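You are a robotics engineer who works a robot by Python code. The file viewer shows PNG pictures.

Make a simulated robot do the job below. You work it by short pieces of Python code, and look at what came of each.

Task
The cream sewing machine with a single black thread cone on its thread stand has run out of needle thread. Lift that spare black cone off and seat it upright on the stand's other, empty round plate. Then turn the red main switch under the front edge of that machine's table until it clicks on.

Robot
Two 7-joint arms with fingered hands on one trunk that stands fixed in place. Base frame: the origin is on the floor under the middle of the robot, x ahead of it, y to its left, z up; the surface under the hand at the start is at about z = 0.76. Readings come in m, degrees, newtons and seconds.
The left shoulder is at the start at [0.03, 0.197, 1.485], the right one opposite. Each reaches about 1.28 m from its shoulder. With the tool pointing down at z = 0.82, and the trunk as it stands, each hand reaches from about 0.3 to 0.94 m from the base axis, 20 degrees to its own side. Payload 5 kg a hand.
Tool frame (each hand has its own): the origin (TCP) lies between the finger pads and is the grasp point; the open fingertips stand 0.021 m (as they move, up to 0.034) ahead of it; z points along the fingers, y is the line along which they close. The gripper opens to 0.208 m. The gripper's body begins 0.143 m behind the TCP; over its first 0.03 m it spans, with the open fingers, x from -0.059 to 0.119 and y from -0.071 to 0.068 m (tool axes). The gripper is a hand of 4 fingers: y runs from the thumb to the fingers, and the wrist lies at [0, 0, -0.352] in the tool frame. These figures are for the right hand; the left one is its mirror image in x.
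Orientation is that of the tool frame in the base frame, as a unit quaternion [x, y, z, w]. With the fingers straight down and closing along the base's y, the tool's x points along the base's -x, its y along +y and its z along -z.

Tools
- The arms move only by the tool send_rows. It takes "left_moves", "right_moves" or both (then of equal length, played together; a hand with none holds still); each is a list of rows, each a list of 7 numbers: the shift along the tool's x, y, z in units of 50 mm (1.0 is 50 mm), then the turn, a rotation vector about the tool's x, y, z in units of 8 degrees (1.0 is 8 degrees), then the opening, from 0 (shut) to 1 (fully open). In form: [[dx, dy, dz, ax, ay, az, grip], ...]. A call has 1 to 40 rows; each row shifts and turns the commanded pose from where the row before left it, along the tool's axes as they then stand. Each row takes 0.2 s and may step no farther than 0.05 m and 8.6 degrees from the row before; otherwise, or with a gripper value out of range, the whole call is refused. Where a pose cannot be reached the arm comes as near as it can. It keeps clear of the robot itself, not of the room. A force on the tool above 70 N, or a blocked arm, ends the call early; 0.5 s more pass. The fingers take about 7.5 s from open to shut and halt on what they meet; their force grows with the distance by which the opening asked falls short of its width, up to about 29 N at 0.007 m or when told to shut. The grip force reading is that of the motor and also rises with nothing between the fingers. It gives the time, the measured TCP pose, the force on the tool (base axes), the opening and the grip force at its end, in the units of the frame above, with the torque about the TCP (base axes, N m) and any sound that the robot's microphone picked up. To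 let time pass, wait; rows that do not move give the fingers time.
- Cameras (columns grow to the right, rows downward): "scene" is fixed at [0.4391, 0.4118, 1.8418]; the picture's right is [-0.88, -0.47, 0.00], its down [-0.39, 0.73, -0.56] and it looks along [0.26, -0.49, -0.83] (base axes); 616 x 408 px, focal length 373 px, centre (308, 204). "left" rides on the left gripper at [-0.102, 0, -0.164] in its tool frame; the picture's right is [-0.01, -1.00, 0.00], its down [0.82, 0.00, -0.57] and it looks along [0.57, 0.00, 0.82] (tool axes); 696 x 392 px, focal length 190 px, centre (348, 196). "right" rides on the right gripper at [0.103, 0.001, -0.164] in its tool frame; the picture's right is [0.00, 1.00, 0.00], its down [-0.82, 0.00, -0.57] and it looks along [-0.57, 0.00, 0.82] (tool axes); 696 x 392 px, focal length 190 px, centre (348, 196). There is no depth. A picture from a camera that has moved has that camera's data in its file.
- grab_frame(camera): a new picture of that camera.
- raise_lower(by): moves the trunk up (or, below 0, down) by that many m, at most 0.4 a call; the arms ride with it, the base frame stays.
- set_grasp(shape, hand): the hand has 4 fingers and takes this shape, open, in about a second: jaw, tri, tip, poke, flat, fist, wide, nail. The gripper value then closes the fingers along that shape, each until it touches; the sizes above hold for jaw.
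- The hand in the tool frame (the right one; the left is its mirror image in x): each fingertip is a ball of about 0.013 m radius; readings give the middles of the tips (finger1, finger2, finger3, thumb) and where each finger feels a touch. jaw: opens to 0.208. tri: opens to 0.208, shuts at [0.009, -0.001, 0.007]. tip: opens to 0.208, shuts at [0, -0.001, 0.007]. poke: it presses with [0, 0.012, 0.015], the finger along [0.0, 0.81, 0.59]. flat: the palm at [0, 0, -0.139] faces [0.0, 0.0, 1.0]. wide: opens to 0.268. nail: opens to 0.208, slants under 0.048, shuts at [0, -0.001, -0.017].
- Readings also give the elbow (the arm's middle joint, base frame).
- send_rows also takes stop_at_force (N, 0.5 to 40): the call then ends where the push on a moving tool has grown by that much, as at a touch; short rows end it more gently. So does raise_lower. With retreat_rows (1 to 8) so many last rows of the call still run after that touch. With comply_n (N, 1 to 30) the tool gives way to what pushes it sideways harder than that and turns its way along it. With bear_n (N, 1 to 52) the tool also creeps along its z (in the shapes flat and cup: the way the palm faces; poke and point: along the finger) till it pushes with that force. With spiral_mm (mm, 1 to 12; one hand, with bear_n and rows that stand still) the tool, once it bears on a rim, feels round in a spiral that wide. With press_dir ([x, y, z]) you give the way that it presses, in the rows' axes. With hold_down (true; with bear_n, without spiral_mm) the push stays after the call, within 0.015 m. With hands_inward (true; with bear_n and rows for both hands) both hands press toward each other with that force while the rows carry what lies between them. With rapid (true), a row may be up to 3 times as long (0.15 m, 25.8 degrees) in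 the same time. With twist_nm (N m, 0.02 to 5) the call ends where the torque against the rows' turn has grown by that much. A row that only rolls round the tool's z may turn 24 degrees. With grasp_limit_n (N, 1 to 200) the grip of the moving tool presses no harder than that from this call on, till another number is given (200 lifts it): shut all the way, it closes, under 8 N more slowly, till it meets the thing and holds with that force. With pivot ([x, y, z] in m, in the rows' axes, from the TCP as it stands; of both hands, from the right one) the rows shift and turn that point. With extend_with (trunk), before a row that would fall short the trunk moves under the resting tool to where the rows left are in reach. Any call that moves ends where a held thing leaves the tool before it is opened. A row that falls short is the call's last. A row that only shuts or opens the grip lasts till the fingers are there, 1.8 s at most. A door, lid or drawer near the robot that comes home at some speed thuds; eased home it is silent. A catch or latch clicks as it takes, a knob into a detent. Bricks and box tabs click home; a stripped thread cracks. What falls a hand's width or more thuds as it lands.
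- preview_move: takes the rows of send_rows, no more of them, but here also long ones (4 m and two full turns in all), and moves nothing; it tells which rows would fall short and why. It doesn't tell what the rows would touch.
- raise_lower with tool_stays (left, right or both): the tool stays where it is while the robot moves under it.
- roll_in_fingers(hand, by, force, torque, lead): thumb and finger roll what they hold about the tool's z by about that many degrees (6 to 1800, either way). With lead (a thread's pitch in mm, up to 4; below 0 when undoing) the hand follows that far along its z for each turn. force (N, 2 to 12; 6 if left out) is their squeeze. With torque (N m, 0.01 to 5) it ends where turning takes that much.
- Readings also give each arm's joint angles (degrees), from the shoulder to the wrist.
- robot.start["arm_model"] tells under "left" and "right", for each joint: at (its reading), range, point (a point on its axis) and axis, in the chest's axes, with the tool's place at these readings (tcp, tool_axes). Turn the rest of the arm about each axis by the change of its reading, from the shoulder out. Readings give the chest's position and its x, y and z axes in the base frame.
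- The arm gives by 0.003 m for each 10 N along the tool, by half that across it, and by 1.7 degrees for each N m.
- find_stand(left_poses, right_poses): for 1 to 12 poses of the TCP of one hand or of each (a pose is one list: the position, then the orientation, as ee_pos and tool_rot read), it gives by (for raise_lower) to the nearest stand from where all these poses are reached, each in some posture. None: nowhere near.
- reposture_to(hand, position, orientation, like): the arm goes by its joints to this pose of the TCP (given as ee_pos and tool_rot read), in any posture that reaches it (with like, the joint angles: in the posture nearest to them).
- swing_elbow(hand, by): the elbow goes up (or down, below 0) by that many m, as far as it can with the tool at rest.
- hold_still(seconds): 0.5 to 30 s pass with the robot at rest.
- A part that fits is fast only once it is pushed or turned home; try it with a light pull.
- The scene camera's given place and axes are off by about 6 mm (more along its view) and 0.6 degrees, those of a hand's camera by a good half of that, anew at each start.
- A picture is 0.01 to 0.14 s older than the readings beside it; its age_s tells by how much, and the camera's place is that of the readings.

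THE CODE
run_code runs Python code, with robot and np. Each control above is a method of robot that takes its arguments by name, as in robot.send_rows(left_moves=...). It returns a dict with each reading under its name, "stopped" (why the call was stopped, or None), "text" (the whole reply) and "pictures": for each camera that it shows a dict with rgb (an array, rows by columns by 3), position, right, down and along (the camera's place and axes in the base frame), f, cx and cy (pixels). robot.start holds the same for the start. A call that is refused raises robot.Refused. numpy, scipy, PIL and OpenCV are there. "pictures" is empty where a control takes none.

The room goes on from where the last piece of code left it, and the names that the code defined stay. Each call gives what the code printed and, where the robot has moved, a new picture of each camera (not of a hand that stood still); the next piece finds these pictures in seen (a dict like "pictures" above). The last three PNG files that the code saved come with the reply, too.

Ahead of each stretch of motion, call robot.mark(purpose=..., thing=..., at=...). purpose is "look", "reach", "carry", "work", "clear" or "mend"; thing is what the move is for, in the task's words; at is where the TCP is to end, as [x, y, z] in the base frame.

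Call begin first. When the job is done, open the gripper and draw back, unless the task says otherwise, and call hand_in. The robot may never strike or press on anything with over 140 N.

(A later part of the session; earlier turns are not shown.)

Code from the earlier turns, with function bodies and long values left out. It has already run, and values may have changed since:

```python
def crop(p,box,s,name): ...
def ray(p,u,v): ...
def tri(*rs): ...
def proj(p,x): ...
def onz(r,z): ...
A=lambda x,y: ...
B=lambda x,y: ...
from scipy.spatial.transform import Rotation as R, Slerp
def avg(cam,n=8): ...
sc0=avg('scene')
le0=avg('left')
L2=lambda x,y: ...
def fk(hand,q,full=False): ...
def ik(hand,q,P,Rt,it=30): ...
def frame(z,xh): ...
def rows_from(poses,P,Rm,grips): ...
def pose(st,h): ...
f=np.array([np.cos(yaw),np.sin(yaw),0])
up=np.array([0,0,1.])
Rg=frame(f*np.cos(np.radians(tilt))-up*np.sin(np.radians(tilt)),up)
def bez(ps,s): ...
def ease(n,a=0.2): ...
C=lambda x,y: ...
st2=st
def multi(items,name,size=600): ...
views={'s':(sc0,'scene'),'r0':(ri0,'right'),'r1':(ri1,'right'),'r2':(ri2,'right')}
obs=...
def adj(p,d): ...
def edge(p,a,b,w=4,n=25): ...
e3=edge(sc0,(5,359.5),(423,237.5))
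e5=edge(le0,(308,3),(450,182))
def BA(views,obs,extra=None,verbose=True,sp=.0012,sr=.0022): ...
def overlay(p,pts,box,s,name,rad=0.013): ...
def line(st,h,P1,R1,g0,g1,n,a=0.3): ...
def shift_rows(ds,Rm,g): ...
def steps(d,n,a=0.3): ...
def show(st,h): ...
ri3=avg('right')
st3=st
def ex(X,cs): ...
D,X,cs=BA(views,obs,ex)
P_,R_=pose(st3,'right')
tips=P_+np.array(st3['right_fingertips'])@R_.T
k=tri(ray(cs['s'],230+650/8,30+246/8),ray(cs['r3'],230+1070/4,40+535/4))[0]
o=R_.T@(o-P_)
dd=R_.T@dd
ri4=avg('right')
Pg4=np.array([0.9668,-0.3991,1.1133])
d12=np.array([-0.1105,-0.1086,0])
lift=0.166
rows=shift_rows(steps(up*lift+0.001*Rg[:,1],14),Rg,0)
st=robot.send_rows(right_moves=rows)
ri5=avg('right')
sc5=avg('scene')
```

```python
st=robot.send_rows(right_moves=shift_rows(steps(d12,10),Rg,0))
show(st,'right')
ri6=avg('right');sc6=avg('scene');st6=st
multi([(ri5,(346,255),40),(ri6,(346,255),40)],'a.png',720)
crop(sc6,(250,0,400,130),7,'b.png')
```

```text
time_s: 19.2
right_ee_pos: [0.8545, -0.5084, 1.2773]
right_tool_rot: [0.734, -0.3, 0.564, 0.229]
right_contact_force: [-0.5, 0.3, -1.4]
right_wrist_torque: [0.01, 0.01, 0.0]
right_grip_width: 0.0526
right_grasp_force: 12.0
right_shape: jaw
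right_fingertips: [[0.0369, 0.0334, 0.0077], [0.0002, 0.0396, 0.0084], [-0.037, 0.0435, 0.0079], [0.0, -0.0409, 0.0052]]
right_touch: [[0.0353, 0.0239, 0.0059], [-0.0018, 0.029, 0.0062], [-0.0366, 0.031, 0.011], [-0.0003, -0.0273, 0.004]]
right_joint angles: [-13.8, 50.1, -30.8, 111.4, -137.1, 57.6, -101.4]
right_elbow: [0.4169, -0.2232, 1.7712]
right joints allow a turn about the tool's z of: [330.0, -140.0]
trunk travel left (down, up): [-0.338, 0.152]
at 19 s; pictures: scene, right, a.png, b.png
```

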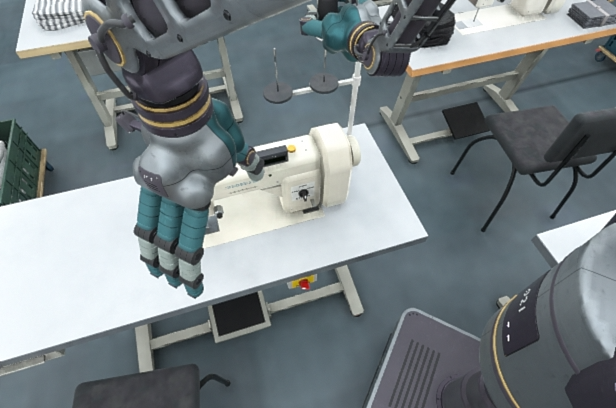

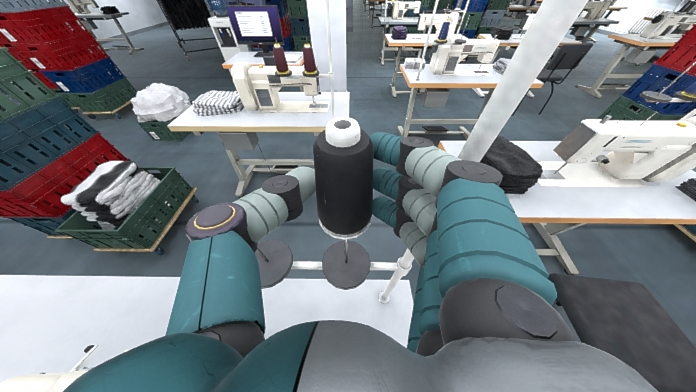

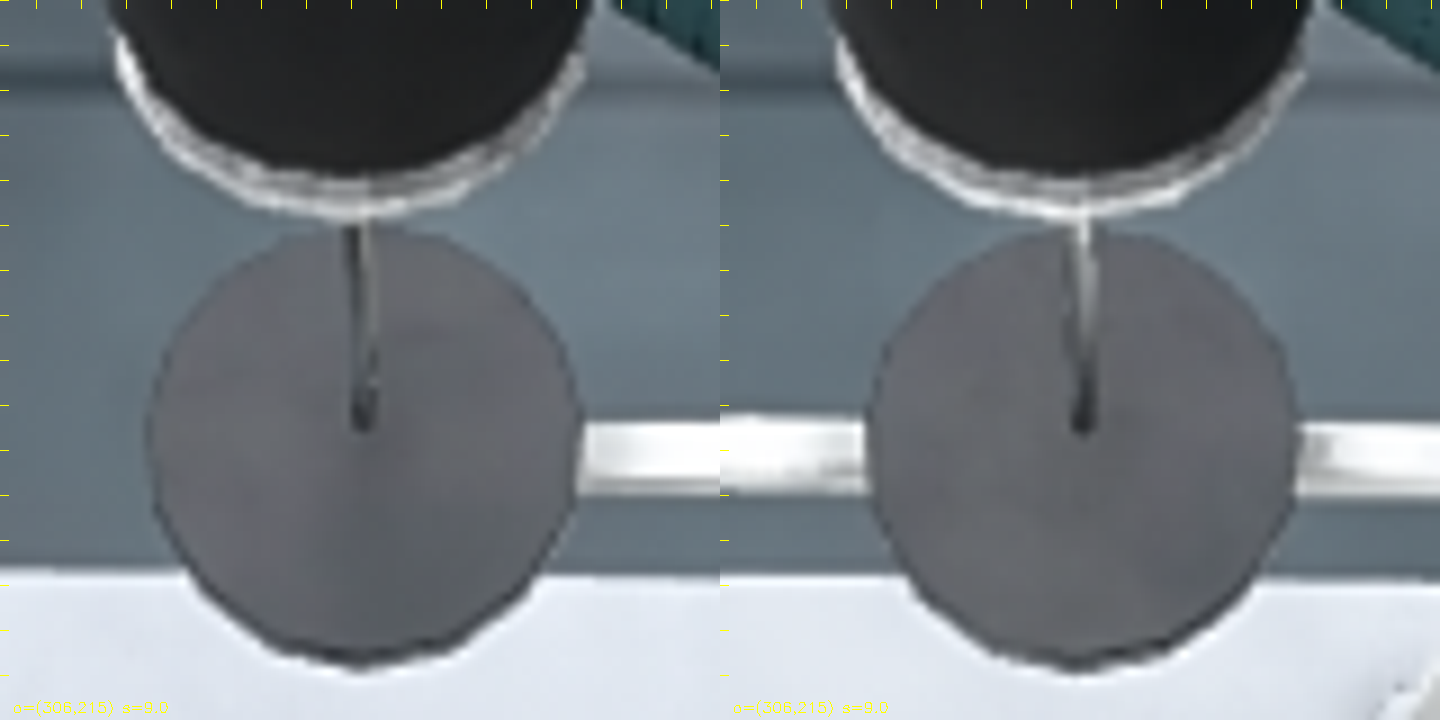

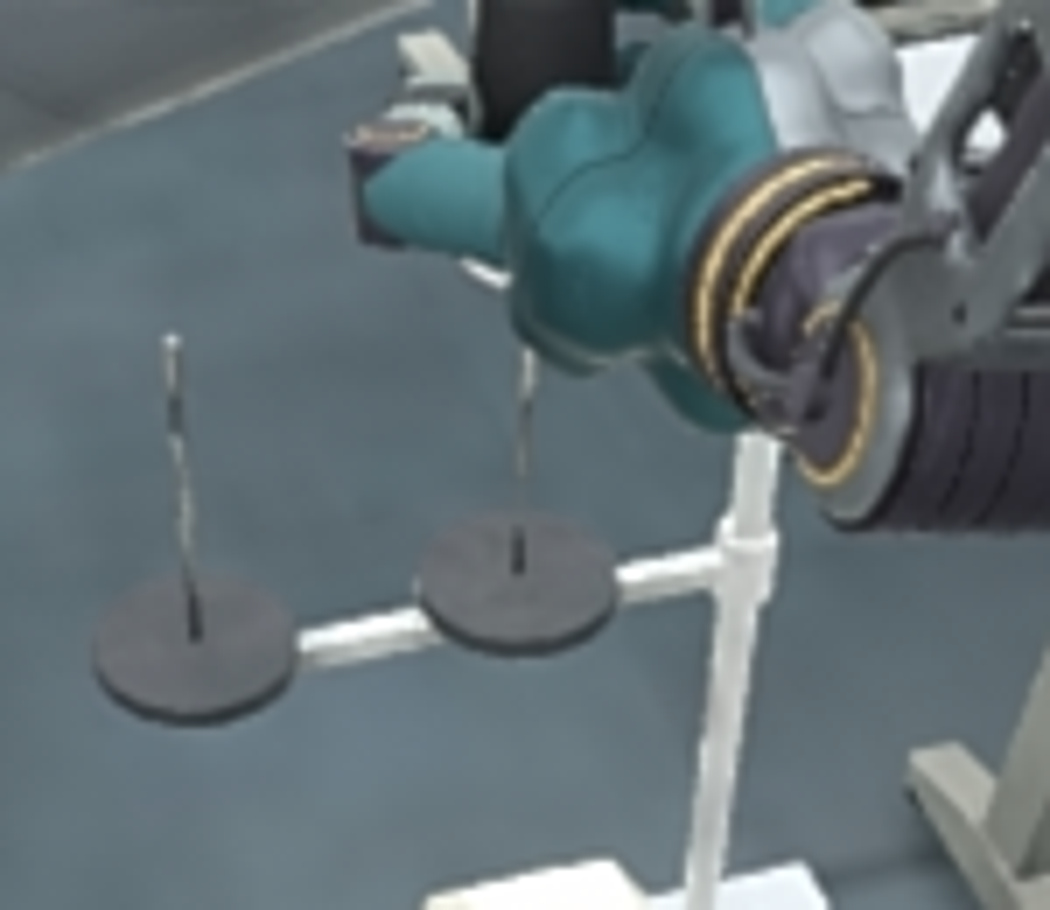

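```python
ds=list(steps(-up*0.160-0.0003*f,16,0.01))+[-up*0.002]*5
st=robot.send_rows(right_moves=shift_rows(ds,Rg,0),stop_at_force=3)
show(st,'right')
ri7=avg('right');sc7=avg('scene');st7=st
crop(ri7,(230,60,530,270),4.5,'a.png')
crop(sc7,(250,0,400,130),7,'b.png')
```

```text
time_s: 27.1
right_ee_pos: [0.8567, -0.5064, 1.1119]
right_tool_rot: [0.734, -0.3, 0.565, 0.228]
right_contact_force: [-0.6, -0.3, -0.7]
right_wrist_torque: [0.02, -0.02, 0.03]
right_grip_width: 0.0507
right_grasp_force: 12.7
right_shape: jaw
right_fingertips: [[0.0369, 0.0334, 0.0077], [0.0002, 0.0389, 0.0082], [-0.0361, 0.042, 0.0079], [0.0, -0.0409, 0.0058]]
right_touch: [[0.0352, 0.023, 0.0059], [-0.0019, 0.0285, 0.0063], [-0.0367, 0.0318, 0.0108], [-0.0008, -0.0295, 0.0046]]
right_joint angles: [-6.6, 68.0, -28.1, 102.4, -138.6, 63.5, -92.2]
right_elbow: [0.4876, -0.2156, 1.6304]
right joints allow a turn about the tool's z of: [300.0, -160.0]
trunk travel left (down, up): [-0.337, 0.153]
stopped in row 21 (right hand): the force on the tool changed by as much as was asked; the commanded pose now lies on the row's line, as far along as the tool got
at 27 s; pictures: scene, right, a.png, b.png
```

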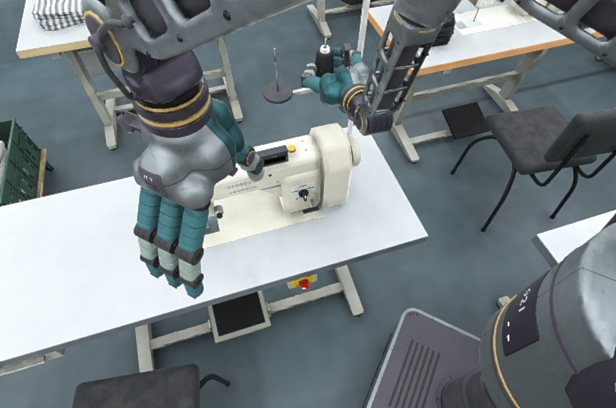

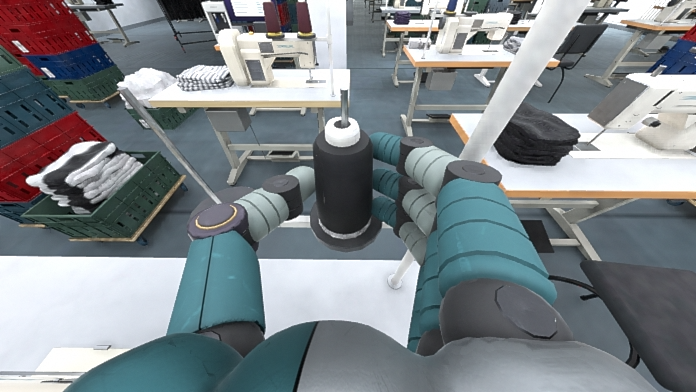

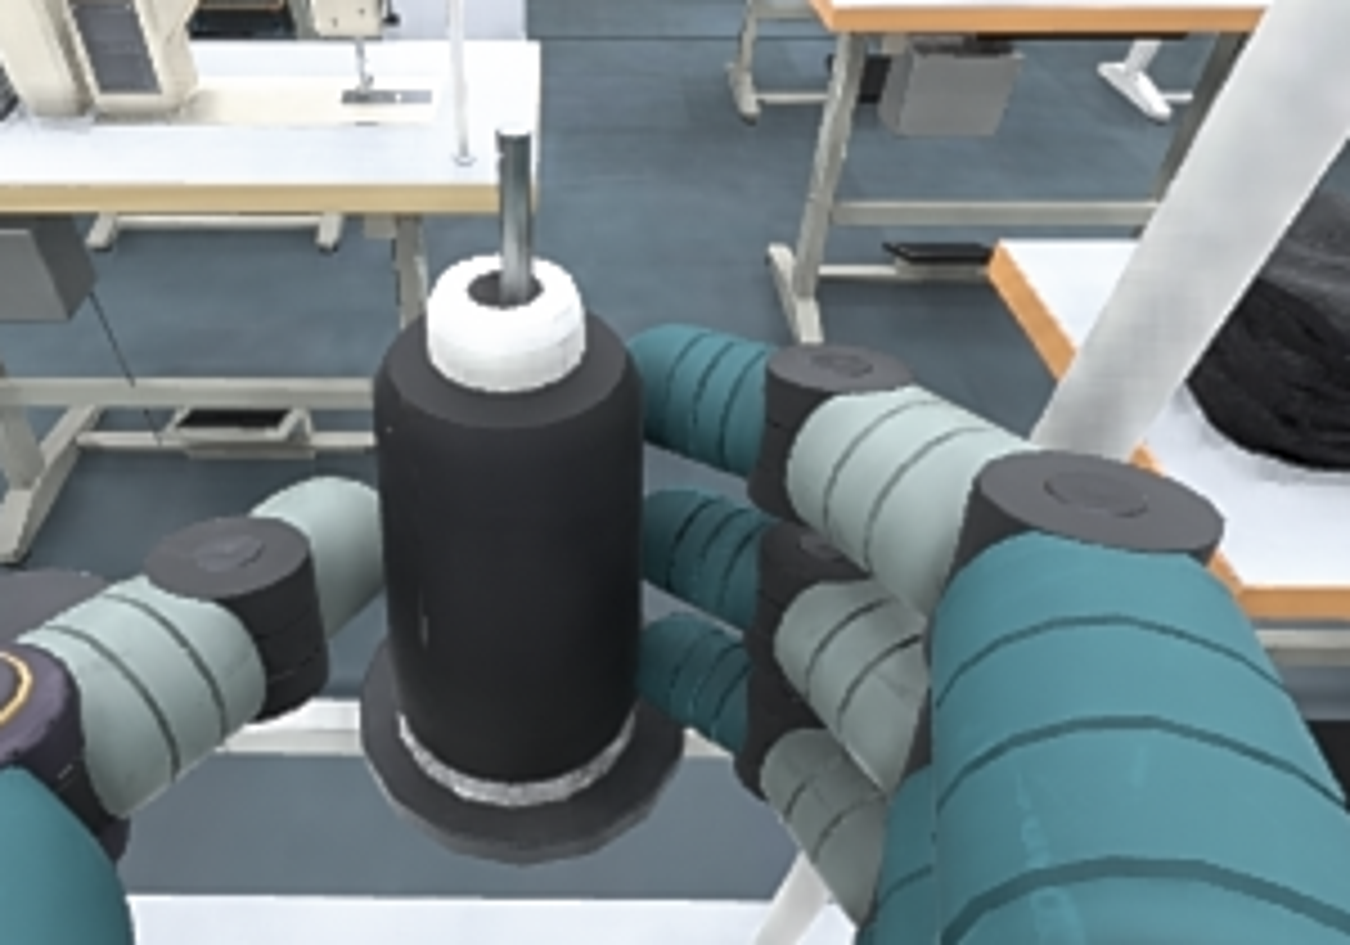

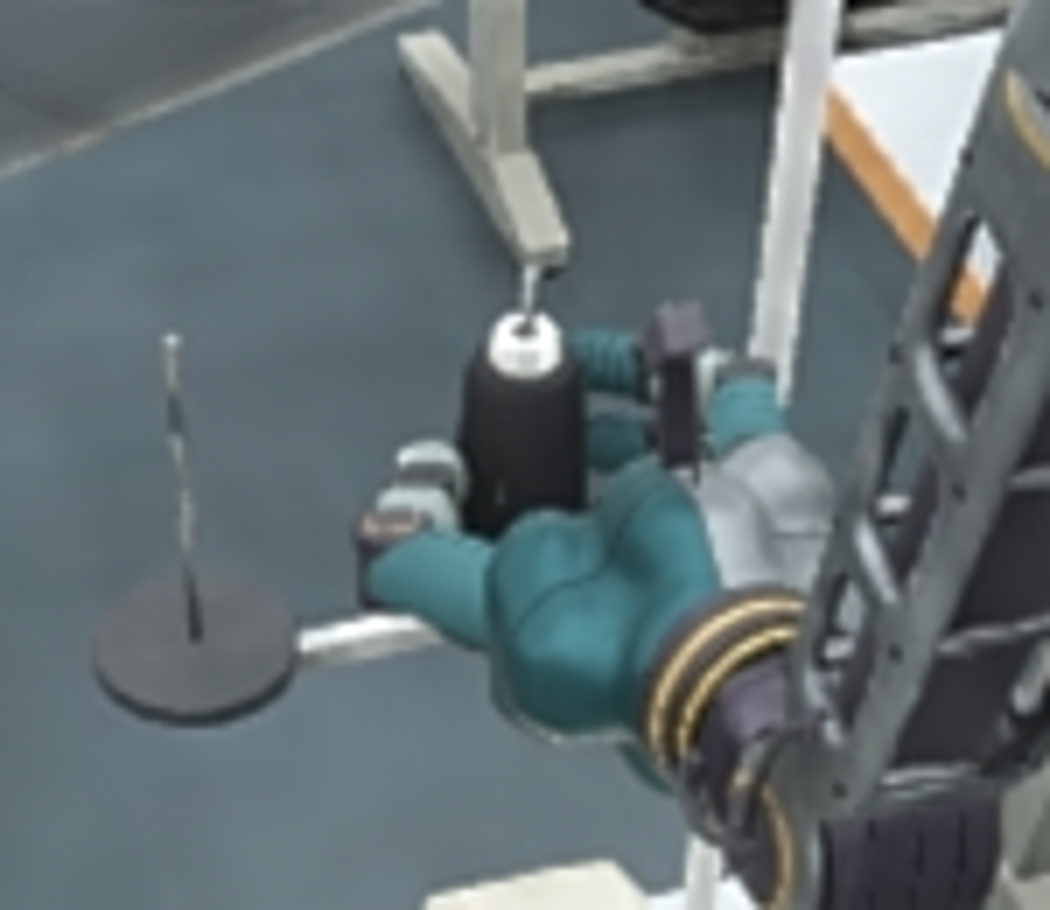

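```python
SC=cs['s']
def scn(p):
    q=dict(SC);q['rgb']=p['rgb'];return q
E=np.array([onz(ray(SC,*e),0.763) for e in e3]);t=E[-1]-E[0];print('edge dir',np.degrees(np.arctan2(-t[1],-t[0])),E[0],E[-1])
E2=np.array([onz(ray(le0,*e),0.763) for e in e5[2:]]);print('left edge off',(E2-E[-1])@f)
sw,_=tri(ray(SC,240+447/7,220+478/7),ray(le0,340+465/9,70+435/9));print('white dot',sw,_,(sw-E[-1])@f,(E[0]-E[-1])@f)
multi([(sc0,(303,283),20),(le0,(394,117),20)],'a.png',700)
Rs=frame(f,-up)
swc=sw+[0,0,-0.015]
poses=[[*map(float,swc),*map(float,R.from_matrix(Rs@R.from_rotvec([0,0,np.radians(a)]).as_matrix()).as_quat())] for a in (-90,0,45,90)]+[[*map(float,swc-0.1*f),*map(float,R.from_matrix(Rs).as_quat())]]
print(robot.find_stand(left_poses=poses)['text'])
print(robot.find_stand(left_poses=poses[1:])['text'])
```

```text
edge dir 44.53258127989851 [1.2679 0.5892 0.763 ] [ 0.3777 -0.2866  0.763 ]
left edge off [0.0174 0.0175 0.0173 0.0173 0.0174 0.0167 0.017  0.0169 0.0165 0.0165 0.0162 0.0159 0.0159 0.015  0.0154 0.0153 0.0151 0.0148 0.0144 0.0144 0.0137
 0.0136 0.0134]
white dot [0.6619 0.0109 0.6721] [0.0023, 0.0023] -0.005812456303679613 0.02108330370392139
by: -0.2
by: -0.2
at 27 s; pictures: scene, a.png
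```

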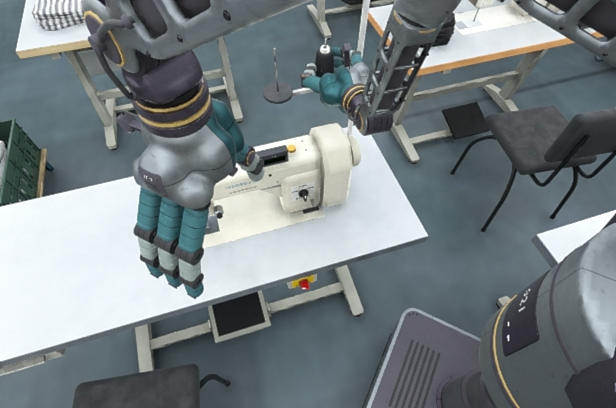

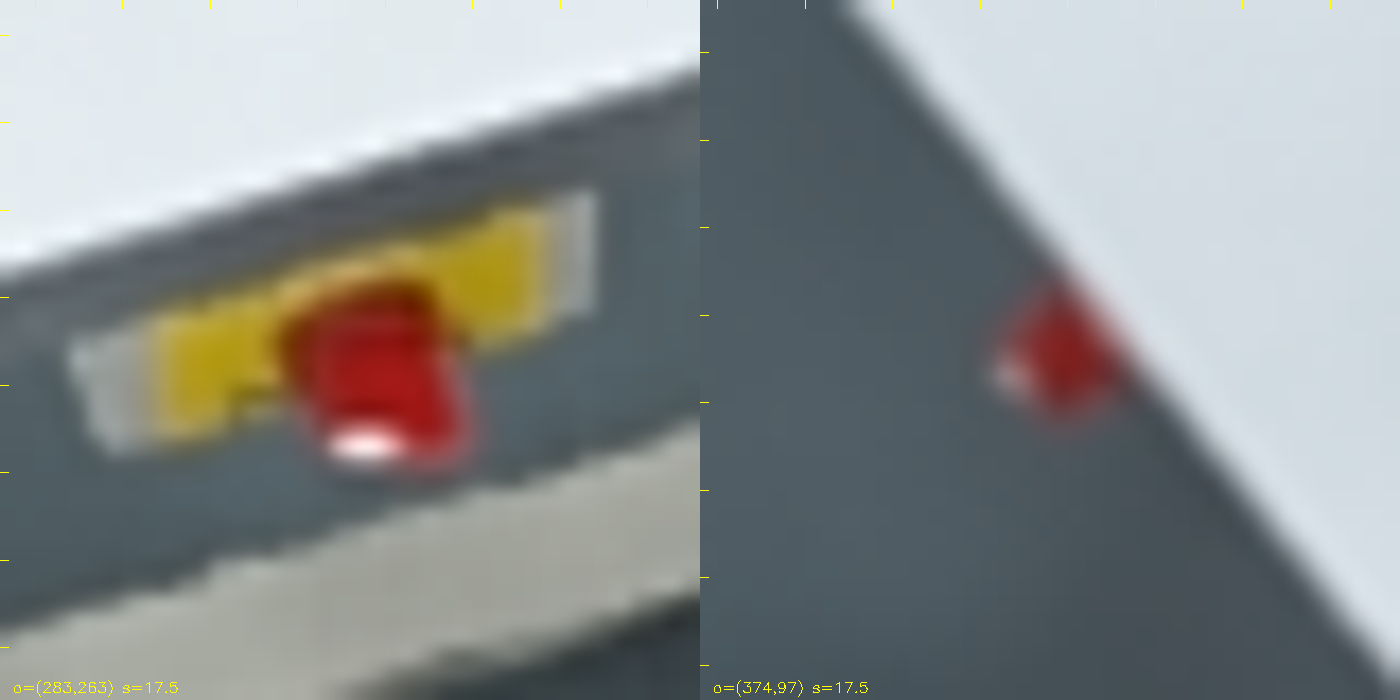

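```python
a2=np.radians(-45.47);f2=np.array([np.cos(a2),np.sin(a2),0]);l2=np.cross(up,f2)
def Rsw(a,t=0): return frame(f2*np.cos(np.radians(t))-up*np.sin(np.radians(t)),-up)@R.from_rotvec([0,0,np.radians(a)]).as_matrix()
swc=np.array([0.652,0.008,0.67]);DZ=0.24
Pl,Rl=pose(st,'left')
def plan(roll,N=28):
    Pe=swc-0.10*f2+up*DZ;Re=Rsw(roll)
    rv=R.from_matrix(Re@Rl.T).as_rotvec();q=np.array(st['left_joint angles']);path=[]
    for i,s in enumerate(ease(N)):
        p=bez([Pl,Pl+[-0.03,0,-0.12],Pe+[0,0.02,0.12],Pe],s);r=R.from_rotvec(rv*s).as_matrix()@Rl
        path.append((p,r));q,e=ik('left',q,p,r)
        if i%3==0: print(i,p.round(3),(p-0.352*r[:,2]).round(2),q.round(),round(e,4),fk('left',q,True)[2][3].round(2))
    for a in (roll,0,45,90):
        q,e=ik('left',q,swc+up*DZ,Rsw(a));print('at',a,q.round(),round(e,4))
    return path
path=plan(-35)
lrows=rows_from(path,Pl,Rl,np.linspace(1,0.35,len(path)))
print(robot.preview_move(left_moves=lrows)['text'])
print(robot.preview_move(left_moves=lrows+[[0,0,2,0,0,0,.3],[0,0,0,0,0,125/8,.3]])['text'])
```

```text
0 [0.73  0.18  1.288] [0.73 0.18 1.64] [-14.  37. -12.  89. -15.  57. 102.] 0.0 [0.34 0.25 1.85]
3 [0.724 0.179 1.266] [0.7  0.2  1.62] [-12.  34. -11.  96. -14.  47. 100.] 0.0 [0.33 0.27 1.85]
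6 [0.706 0.173 1.22 ] [0.63 0.24 1.56] [ -4.  31.  -7. 109. -10.  28.  93.] 0.0 [0.31 0.32 1.86]
9 [0.681 0.16  1.169] [0.55 0.27 1.48] [ 14.  31.   7. 121.  -5.   7.  80.] 0.0 [0.31 0.39 1.83]
12 [0.654 0.143 1.117] [0.48 0.3  1.38] [ 39.  40.  26. 129. -13. -11.  72.] 0.0 [0.31 0.5  1.74]
15 [0.628 0.125 1.065] [0.42 0.32 1.28] [ 56.  55.  33. 131. -30. -23.  67.] 0.0 [0.28 0.59 1.6 ]
18 [0.605 0.107 1.013] [0.37 0.33 1.16] [ 71.  74.  36. 127. -52. -23.  65.] 0.0 [0.21 0.64 1.43]
21 [0.589 0.091 0.963] [0.34 0.33 1.04] [  85.   92.   39.  116. -102.  -17.   95.] 0.0 [0.1  0.62 1.27]
24 [0.582 0.082 0.923] [0.33 0.33 0.94] [  79.   96.   29.  104. -117.  -38.  107.] 0.0 [0.14 0.6  1.24]
27 [0.582 0.079 0.91 ] [0.34 0.33 0.91] [  77.   99.   28.   99. -121.  -43.  110.] 0.0 [0.15 0.58 1.23]
at -35 [  71.  105.   34.   94. -116.  -37.  107.] 0.0
at 0 [  75.  108.   37.   94. -125.  -33.   77.] 0.0
at 45 [  81.  112.   42.   94. -139.  -27.   42.] 0.0
at 90 [  86.  117.   47.   94. -157.  -24.   10.] 0.0
every row is in reach
left fingertips at the last pose, as now bent (base frame): [[0.67, 0.155, 0.875], [0.655, 0.14, 0.844], [0.64, 0.125, 0.814], [0.515, 0.005, 0.98]]
every row is in reach
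left fingertips at the last pose, as now bent (base frame): [[0.63, -0.025, 1.029], [0.657, 0.001, 1.029], [0.683, 0.027, 1.029], [0.656, 0.003, 0.792]]
at 27 s; pictures: scene
```

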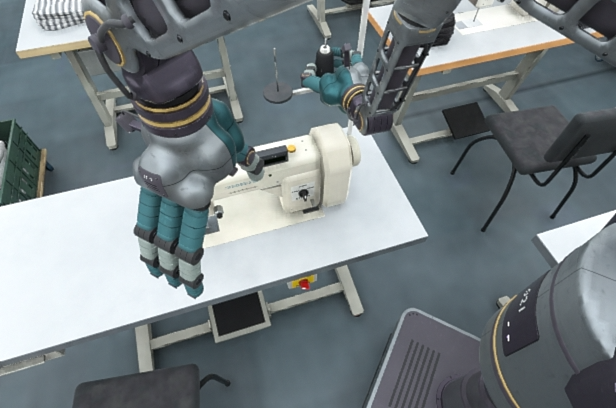

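```python
print('left neighbour',onz(ray(le0,140,212),0.76),onz(ray(le0,241,119),0.0),onz(ray(le0,241,119),0.5),onz(ray(le0,292,278),0.76))
DZ=0.22
path=plan(-45,26)
lrows=rows_from(path,Pl,Rl,np.linspace(1,0.3,len(path)))
back=-0.15*Rg[:,2]+0.02*up
robot.mark(purpose="clear",thing="spare black thread cone",at=(np.array(st['right_ee_pos'])+back).tolist())
rr=[[0,0,0,0,0,0,0.39]]+shift_rows(steps(back,9),Rg,0.39)
st=robot.send_rows(right_moves=rr)
show(st,'right')
ri8=avg('right');sc8=avg('scene');st8=st
crop(ri8,(230,40,530,250),4.5,'a.png')
crop(sc8,(250,0,400,130),7,'b.png')
```

```text
left neighbour [0.2546 1.1635 0.76  ] [0.501  0.9583 0.    ] [0.6164 0.6902 0.5   ] [-0.2885  0.5328  0.76  ]
0 [0.73  0.18  1.287] [0.73 0.18 1.64] [-14.  37. -12.  89. -15.  57. 102.] 0.0 [0.34 0.26 1.85]
3 [0.723 0.179 1.262] [0.69 0.21 1.61] [-11.  34. -11.  97. -13.  46. 100.] 0.0 [0.33 0.28 1.85]
6 [0.702 0.171 1.208] [0.62 0.25 1.54] [ -1.  31.  -5. 111.  -7.  25.  91.] 0.0 [0.31 0.33 1.85]
9 [0.674 0.156 1.15 ] [0.54 0.29 1.45] [ 24.  34.  15. 122.  -2.   4.  75.] 0.0 [0.31 0.43 1.8 ]
12 [0.645 0.137 1.09 ] [0.47 0.31 1.34] [ 49.  48.  33. 129. -12. -12.  67.] 0.0 [0.3  0.55 1.67]
15 [0.618 0.117 1.029] [0.41 0.33 1.22] [ 68.  68.  40. 128. -31. -17.  60.] 0.0 [0.23 0.63 1.49]
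18 [0.596 0.099 0.971] [0.36 0.34 1.09] [ 89.  94.  47. 120. -54.  -3.  55.] 0.0 [0.07 0.62 1.26]
21 [0.584 0.085 0.917] [0.34 0.33 0.96] [107. 118.  53. 106. -44.  23.  23.] 0.0352 [-0.06  0.49  1.12]
24 [0.582 0.08  0.892] [0.34 0.33 0.89] [103. 118.  49.  96. -13.  30.  -7.] 0.0276 [-0.03  0.49  1.11]
at -45 [ 89. 118.  50.  91.   5.  24. -21.] 0.0806
at 0 [ 90. 118.  50.  92.   2.  24. -64.] 0.094
at 45 [  90.  118.   51.   92.    0.   24. -108.] 0.1007
at 90 [  90.  118.   51.   92.   -0.   24. -152.] 0.1039
time_s: 31.1
right_ee_pos: [0.7523, -0.4046, 1.1716]
right_tool_rot: [0.734, -0.3, 0.565, 0.23]
right_contact_force: [0.1, 0.5, -0.8]
right_wrist_torque: [0.0, -0.03, 0.01]
right_grip_width: 0.0806
right_grasp_force: 0.3
right_shape: jaw
right_fingertips: [[0.0362, 0.0534, 0.0085], [-0.0005, 0.0529, 0.0087], [-0.0373, 0.0538, 0.0077], [-0.0004, -0.0563, 0.0064]]
right_joint angles: [-17.1, 61.4, -24.7, 121.9, -131.6, 73.7, -89.1]
right_elbow: [0.4558, -0.1596, 1.7055]
right joints allow a turn about the tool's z of: [310.0, -170.0]
trunk travel left (down, up): [-0.337, 0.153]
at 31 s; pictures: scene, right, a.png, b.png
```

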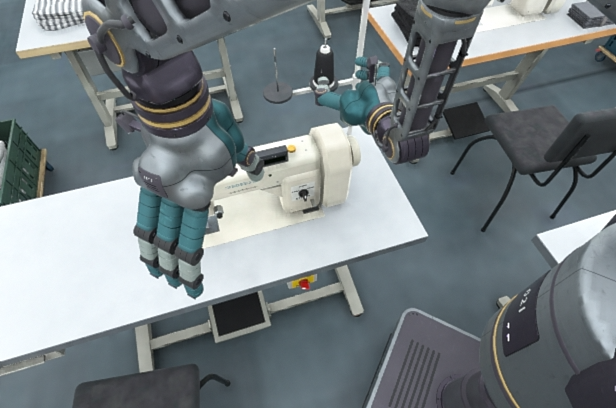

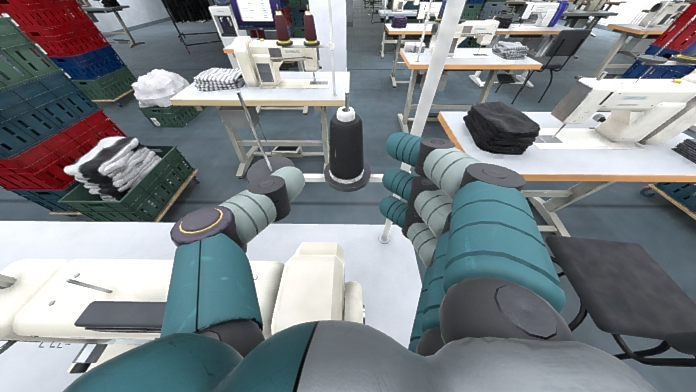

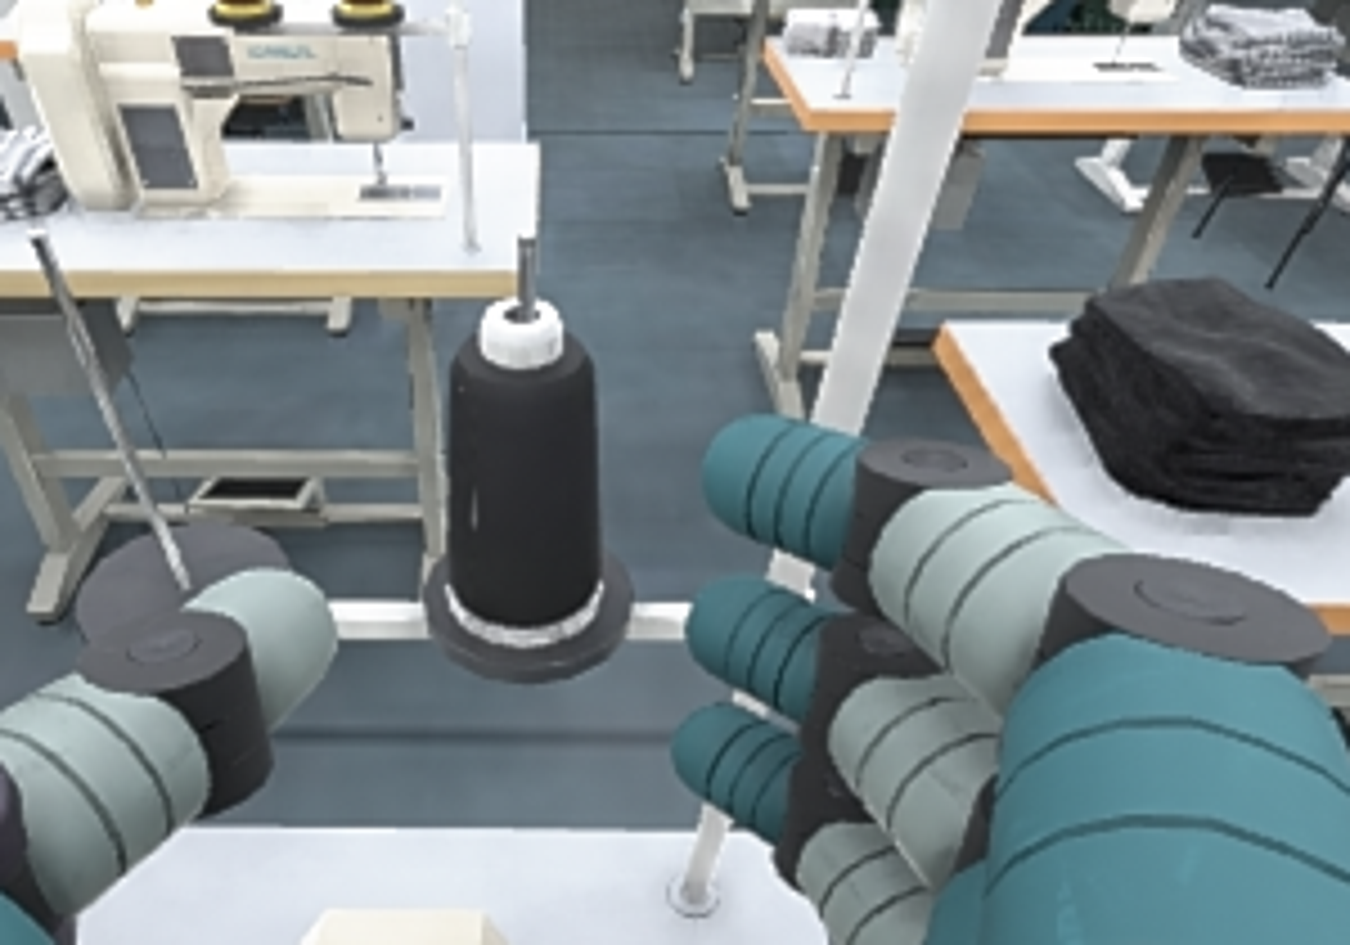

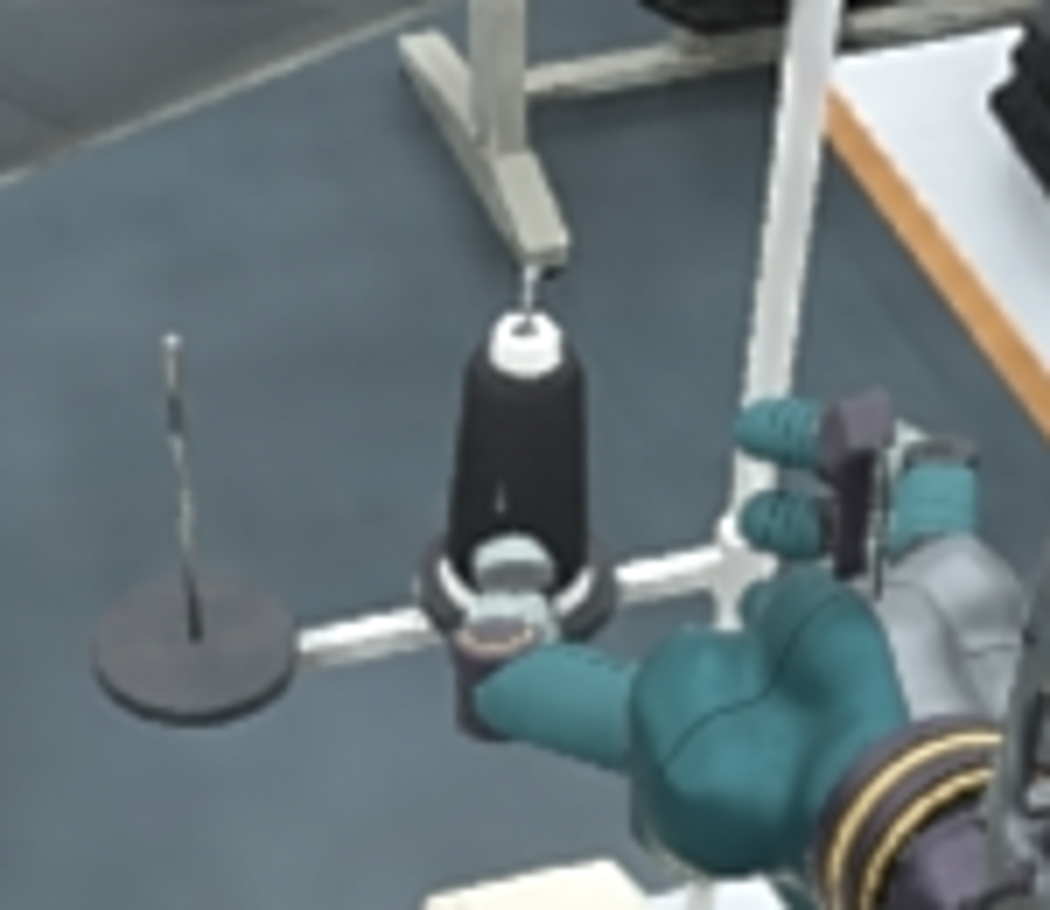

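```python
Pl,Rl=pose(st,'left')
def plan2(roll,yw,DZ,pw=1,N=28,v=False,tl=0,side=0):
    Re=Rsw(roll,tl);Pe=swc-0.10*Re[:,2]+up*DZ
    rv=R.from_matrix(Re@Rl.T).as_rotvec();q=np.array(st['left_joint angles']);path=[];Q=[q]
    for i,s in enumerate(ease(N)):
        p=bez([Pl,Pl+[-0.03,side,-0.12],Pe+[0,0.02+side,0.12],Pe],s);u=s**pw
        r=R.from_rotvec(np.array([-1,0,0])*np.radians(yw)*np.sin(np.pi*u)).as_matrix()@R.from_rotvec(rv*u).as_matrix()@Rl
        path.append((p,r));q,e=ik('left',q,p,r,12);Q.append(q)
        if v and i%2==0: print(i,p.round(3),(p-0.352*r[:,2]).round(2),q.round(),round(e,4),fk('left',q,True)[2][3].round(2))
    Q=np.array(Q);out=[]
    for a in (roll,0,45):
        q,e=ik('left',q,swc+up*DZ,Rsw(a,tl))
    print(yw,DZ,pw,tl,'min j6',np.abs(Q[:,5]).min().round(),'travel',np.abs(np.diff(Q,axis=0)).sum().round(),'maxstep',np.abs(np.diff(Q,axis=0)).max().round(),Q[-1].round(),q.round(),round(e,3),fk('left',q,True)[2][3].round(2))
    return path
for tl in (0,10):
  for yw in (10,20,30):
    for pw in (1,1.5):
        plan2(-45,yw,0.22,pw,tl=tl)
```

```text
10 0.22 1 0 min j6 0.0 travel 637.0 maxstep 10.0 [103. 118.  49.  96. -14.  31.  -7.] [  90.  118.   51.   92.   -0.   24. -107.] 0.103 [0.06 0.5  1.11]
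10 0.22 1.5 0 min j6 0.0 travel 651.0 maxstep 10.0 [104. 118.  50.  96. -16.  31.  -5.] [  91.  118.   51.   92.   -1.   24. -107.] 0.105 [0.06 0.5  1.11]
20 0.22 1 0 min j6 4.0 travel 595.0 maxstep 11.0 [101. 118.  48.  96.  -8.  30. -11.] [  90.  118.   51.   92.    1.   24. -108.] 0.1 [0.06 0.5  1.11]
20 0.22 1.5 0 min j6 2.0 travel 593.0 maxstep 11.0 [103. 118.  49.  96. -13.  31.  -7.] [  90.  118.   51.   92.   -0.   24. -107.] 0.103 [0.06 0.5  1.11]
30 0.22 1 0 min j6 15.0 travel 567.0 maxstep 11.0 [ 97. 114.  45.  96.   7.  30. -23.] [  90.  118.   50.   91.    3.   24. -110.] 0.09 [0.07 0.5  1.11]
30 0.22 1.5 0 min j6 12.0 travel 554.0 maxstep 11.0 [101. 118.  48.  96.  -8.  30. -11.] [  90.  118.   51.   92.    1.   24. -108.] 0.1 [0.06 0.5  1.11]
10 0.22 1 10 min j6 0.0 travel 569.0 maxstep 9.0 [102. 114.  50. 107. -33.  16.  17.] [ 93. 118.  53. 100. -47.  12. -61.] 0.091 [0.04 0.5  1.11]
10 0.22 1.5 10 min j6 1.0 travel 566.0 maxstep 9.0 [105. 118.  52. 107. -49.  19.  29.] [ 93. 118.  54. 100. -48.  13. -60.] 0.095 [0.04 0.5  1.11]
20 0.22 1 10 min j6 1.0 travel 554.0 maxstep 10.0 [ 98. 110.  47. 107. -12.  14.  -2.] [ 92. 118.  53. 100. -42.  12. -65.] 0.075 [0.05 0.5  1.11]
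20 0.22 1.5 10 min j6 0.0 travel 533.0 maxstep 10.0 [101. 113.  49. 107. -27.  15.  11.] [ 93. 118.  53. 100. -46.  12. -62.] 0.088 [0.04 0.5  1.11]
30 0.22 1 10 min j6 10.0 travel 536.0 maxstep 10.0 [ 96. 108.  45. 107.   6.  14. -18.] [ 91. 118.  52. 100. -33.  11. -73.] 0.047 [0.06 0.5  1.11]
30 0.22 1.5 10 min j6 10.0 travel 511.0 maxstep 10.0 [ 98. 110.  47. 107. -10.  14.  -3.] [ 92. 118.  53. 100. -42.  12. -65.] 0.073 [0.05 0.5  1.11]
at 31 s; pictures: none, as the robot has not moved
```

```python
for tl in (0,):
  for yw in (-30,-20,-10,0,45):
    for pw in (0.7,1,1.4):
        path=plan2(-45,yw,0.22,pw,tl=tl)
        lrows=rows_from(path,Pl,Rl,np.linspace(1,0.3,len(path)))
        print('    ',robot.preview_move(left_moves=lrows+[[0,0,2,0,0,0,.3],[0,0,0,0,0,110/8,.3]])['text'].split('\nleft fingertips')[0])
```

```text
-30 0.22 0.7 0 min j6 2.0 travel 551.0 maxstep 10.0 [  19.  100.  -26.   96.  -62. -106.  119.] [   0.  107.  -33.   91.  -39. -110.   43.] 0.0 [0.48 0.16 1.32]
     every row is in reach
-30 0.22 1 0 min j6 1.0 travel 559.0 maxstep 10.0 [  15.  102.  -30.   96.  -57. -110.  122.] [  -4.  110.  -37.   91.  -32. -114.   48.] 0.0 [0.47 0.12 1.31]
     every row is in reach
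-30 0.22 1.4 0 min j6 1.0 travel 554.0 maxstep 11.0 [  12.  104.  -32.   96.  -53. -113.  124.] [  -7.  111.  -39.   91.  -27. -115.   52.] 0.004 [0.46 0.1  1.3 ]
     every row is in reach
-20 0.22 0.7 0 min j6 2.0 travel 458.0 maxstep 8.0 [ 37.  94.  -9.  96. -80. -87. 112.] [ 24.  97. -11.  91. -66. -89.  27.] 0.0 [0.46 0.34 1.32]
     every row is in reach
-20 0.22 1 0 min j6 0.0 travel 469.0 maxstep 9.0 [ 30.  96. -16.  96. -73. -94. 114.] [ 15. 100. -19.  91. -57. -98.  32.] 0.0 [0.48 0.28 1.33]
     every row is in reach
-20 0.22 1.4 0 min j6 3.0 travel 478.0 maxstep 10.0 [ 26.  97. -20.  96. -69. -99. 116.] [   9.  102.  -24.   91.  -51. -103.   36.] 0.0 [0.48 0.23 1.33]
     every row is in reach
-10 0.22 0.7 0 min j6 3.0 travel 565.0 maxstep 10.0 [  69.   97.   20.   96. -111.  -53.  116.] [  71.  107.   33.   91. -119.  -38.   30.] 0.0 [0.2  0.53 1.18]
     every row is in reach
-10 0.22 1 0 min j6 0.0 travel 487.0 maxstep 8.0 [ 56.  94.   8.  96. -96. -67. 112.] [ 50.  98.  14.  91. -91. -62.  21.] 0.0 [0.34 0.49 1.26]
     every row is in reach
-10 0.22 1.4 0 min j6 2.0 travel 449.0 maxstep 8.0 [ 47.  93.  -1.  96. -88. -77. 111.] [ 37.  96.   1.  91. -78. -76.  23.] 0.0 [0.41 0.43 1.3 ]
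     every row is in reach
0 0.22 0.7 0 min j6 0.0 travel 680.0 maxstep 11.0 [103. 118.  50.  96. -15.  31.  -6.] [  90.  118.   51.   92.   -0.   24. -107.] 0.104 [0.06 0.5  1.11]
     every row is in reach
0 0.22 1 0 min j6 2.0 travel 713.0 maxstep 12.0 [104. 118.  50.  96. -16.  31.  -5.] [  91.  118.   51.   92.   -1.   24. -107.] 0.105 [0.06 0.5  1.11]
     every row is in reach
0 0.22 1.4 0 min j6 0.0 travel 634.0 maxstep 25.0 [  77.  100.   27.   96. -122.  -45.  121.] [  81.  114.   43.   91. -144.  -28.   45.] 0.0 [0.13 0.51 1.13]
     every row is in reach
45 0.22 0.7 0 min j6 35.0 travel 519.0 maxstep 14.0 [ 86. 106.  35.  96.  40.  36. -47.] [  87.  118.   48.   91.   13.   25. -117.] 0.045 [0.08 0.49 1.11]
     every row is in reach
45 0.22 1 0 min j6 32.0 travel 516.0 maxstep 12.0 [ 91. 109.  39.  96.  27.  32. -38.] [  89.  118.   49.   91.    7.   24. -113.] 0.07 [0.07 0.49 1.11]
     every row is in reach
45 0.22 1.4 0 min j6 27.0 travel 518.0 maxstep 11.0 [ 96. 113.  43.  96.  12.  30. -27.] [  90.  118.   50.   91.    4.   24. -110.] 0.086 [0.07 0.49 1.11]
     every row is in reach
at 31 s; pictures: scene
```

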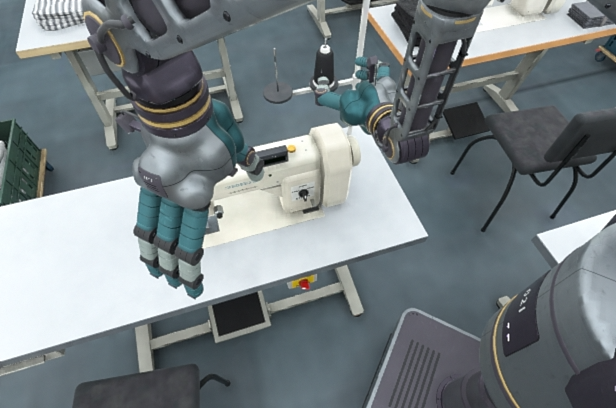

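```python
path=plan2(-45,-14,0.22,1.2,N=26,v=True)
lrows=rows_from(path,Pl,Rl,np.linspace(1,0.3,len(path)))
pv=robot.preview_move(left_moves=lrows+[[0,0,2,0,0,0,.3],[0,0,0,0,0,110/8,.3]])['text'];print(pv)
assert pv.startswith('every row')
robot.mark(purpose="reach",thing="red main switch",at=swc.tolist())
st=robot.send_rows(left_moves=lrows)
show(st,'left')
le1=avg('left');st9=st
if st['stopped'] is None and np.linalg.norm(np.array(st['left_ee_pos'])-path[-1][0])<0.015:
    st=robot.raise_lower(by=-0.22,tool_stays='right')
    print(st['text'])
    le2=avg('left');sc9=avg('scene');st10=st
    crop(le2,(230,60,470,260),5,'b.png')
crop(le1,(0,0,696,392),2,'a.png')
```

```text
0 [0.731 0.179 1.287] [0.73 0.18 1.64] [-14.  37. -12.  89. -15.  57. 103.] 0.0 [0.35 0.25 1.84]
2 [0.727 0.178 1.273] [0.72 0.18 1.62] [-14.  36. -13.  92. -15.  53. 103.] 0.0 [0.34 0.26 1.85]
4 [0.718 0.176 1.245] [0.69 0.18 1.6 ] [-14.  35. -13.  98. -16.  45. 104.] 0.0 [0.33 0.26 1.85]
6 [0.702 0.17  1.208] [0.64 0.19 1.55] [-13.  34. -14. 107. -18.  31. 105.] 0.0 [0.33 0.27 1.86]
8 [0.684 0.16  1.169] [0.59 0.2  1.51] [-13.  34. -15. 116. -20.  17. 106.] 0.0 [0.33 0.27 1.86]
10 [0.665 0.149 1.129] [0.54 0.21 1.45] [-11.  36. -15. 124. -21.   0. 105.] 0.0 [0.34 0.28 1.84]
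12 [0.645 0.137 1.089] [0.49 0.23 1.39] [ -4.  40. -13. 130. -24. -17. 103.] 0.0 [0.37 0.3  1.81]
14 [0.627 0.124 1.049] [0.44 0.25 1.32] [  4.  46. -11. 133. -31. -34. 101.] 0.0 [0.4  0.33 1.76]
16 [0.61  0.111 1.009] [0.4  0.28 1.24] [ 15.  56.  -9. 132. -41. -50.  99.] 0.0 [0.43 0.38 1.67]
18 [0.596 0.099 0.971] [0.37 0.3  1.14] [ 25.  67.  -8. 127. -54. -62.  99.] 0.0 [0.44 0.43 1.56]
20 [0.586 0.088 0.933] [0.34 0.32 1.03] [ 33.  78.  -8. 115. -69. -72. 103.] 0.0 [0.43 0.46 1.45]
22 [0.582 0.082 0.905] [0.34 0.33 0.94] [ 38.  88.  -7. 104. -78. -79. 108.] 0.0 [0.41 0.47 1.36]
24 [0.582 0.08  0.892] [0.34 0.33 0.9 ] [ 40.  93.  -7.  97. -82. -83. 112.] 0.0 [0.39 0.46 1.32]
-14 0.22 1.2 0 min j6 0.0 travel 444.0 maxstep 9.0 [ 40.  94.  -7.  96. -82. -84. 112.] [ 28.  97.  -7.  91. -70. -85.  26.] 0.0 [0.45 0.37 1.32]
every row is in reach
left fingertips at the last pose, as now bent (base frame): [[0.667, 0.014, 1.014], [0.691, 0.037, 0.998], [0.715, 0.061, 0.983], [0.618, -0.032, 0.783]]
time_s: 37.5
left_ee_pos: [0.58, 0.0798, 0.8924]
left_tool_rot: [0.005, 0.708, -0.503, 0.496]
left_contact_force: [0.5, -0.2, 0.6]
left_wrist_torque: [0.0, -0.01, -0.02]
left_grip_width: 0.0618
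left_grasp_force: 0.1
left_shape: jaw
left_fingertips: [[-0.0378, 0.0441, 0.0085], [0.0, 0.0436, 0.0081], [0.0365, 0.0437, 0.008], [0.0004, -0.0463, 0.0057]]
left_joint angles: [40.6, 93.0, -6.3, 96.8, -83.1, -83.1, 111.3]
left_elbow: [0.3882, 0.4705, 1.3122]
left joints allow a turn about the tool's z of: [290.0, -60.0]
trunk travel left (down, up): [-0.337, 0.153]
time_s: 41.3
left_ee_pos: [0.5799, 0.0805, 0.6719]
left_tool_rot: [0.006, 0.707, -0.504, 0.497]
left_contact_force: [-0.3, -0.5, -0.7]
left_wrist_torque: [0.0, 0.0, 0.03]
left_grip_width: 0.0623
left_grasp_force: 0.2
left_shape: jaw
left_fingertips: [[-0.0378, 0.0441, 0.0085], [0.0, 0.0436, 0.0081], [0.0365, 0.0437, 0.008], [0.0004, -0.0463, 0.0057]]
left_joint angles: [40.5, 93.0, -6.4, 96.8, -83.1, -83.3, 111.5]
left_elbow: [0.3893, 0.4685, 1.092]
right_ee_pos: [0.7525, -0.4043, 1.1711]
right_tool_rot: [0.734, -0.299, 0.565, 0.229]
right_contact_force: [-1.2, -0.3, -0.2]
right_wrist_torque: [0.01, -0.03, -0.03]
right_grip_width: 0.0806
right_grasp_force: 0.0
right_shape: jaw
right_fingertips: [[0.0362, 0.0534, 0.0085], [-0.0005, 0.0529, 0.0087], [-0.0373, 0.0538, 0.0077], [-0.0004, -0.0563, 0.0064]]
right_joint angles: [-28.0, 34.0, -28.6, 129.0, -125.9, 65.0, -110.5]
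right_elbow: [0.3038, -0.2108, 1.6578]
trunk travel left (down, up): [-0.117, 0.373]
chest position: [0.0051, 0.0009, 1.2629]
chest axes: [[1.0, 0.0, -0.0035], [0.0, 1.0, -0.0006], [0.0035, 0.0006, 1.0]]
at 41 s; pictures: scene, left, b.png, a.png
```

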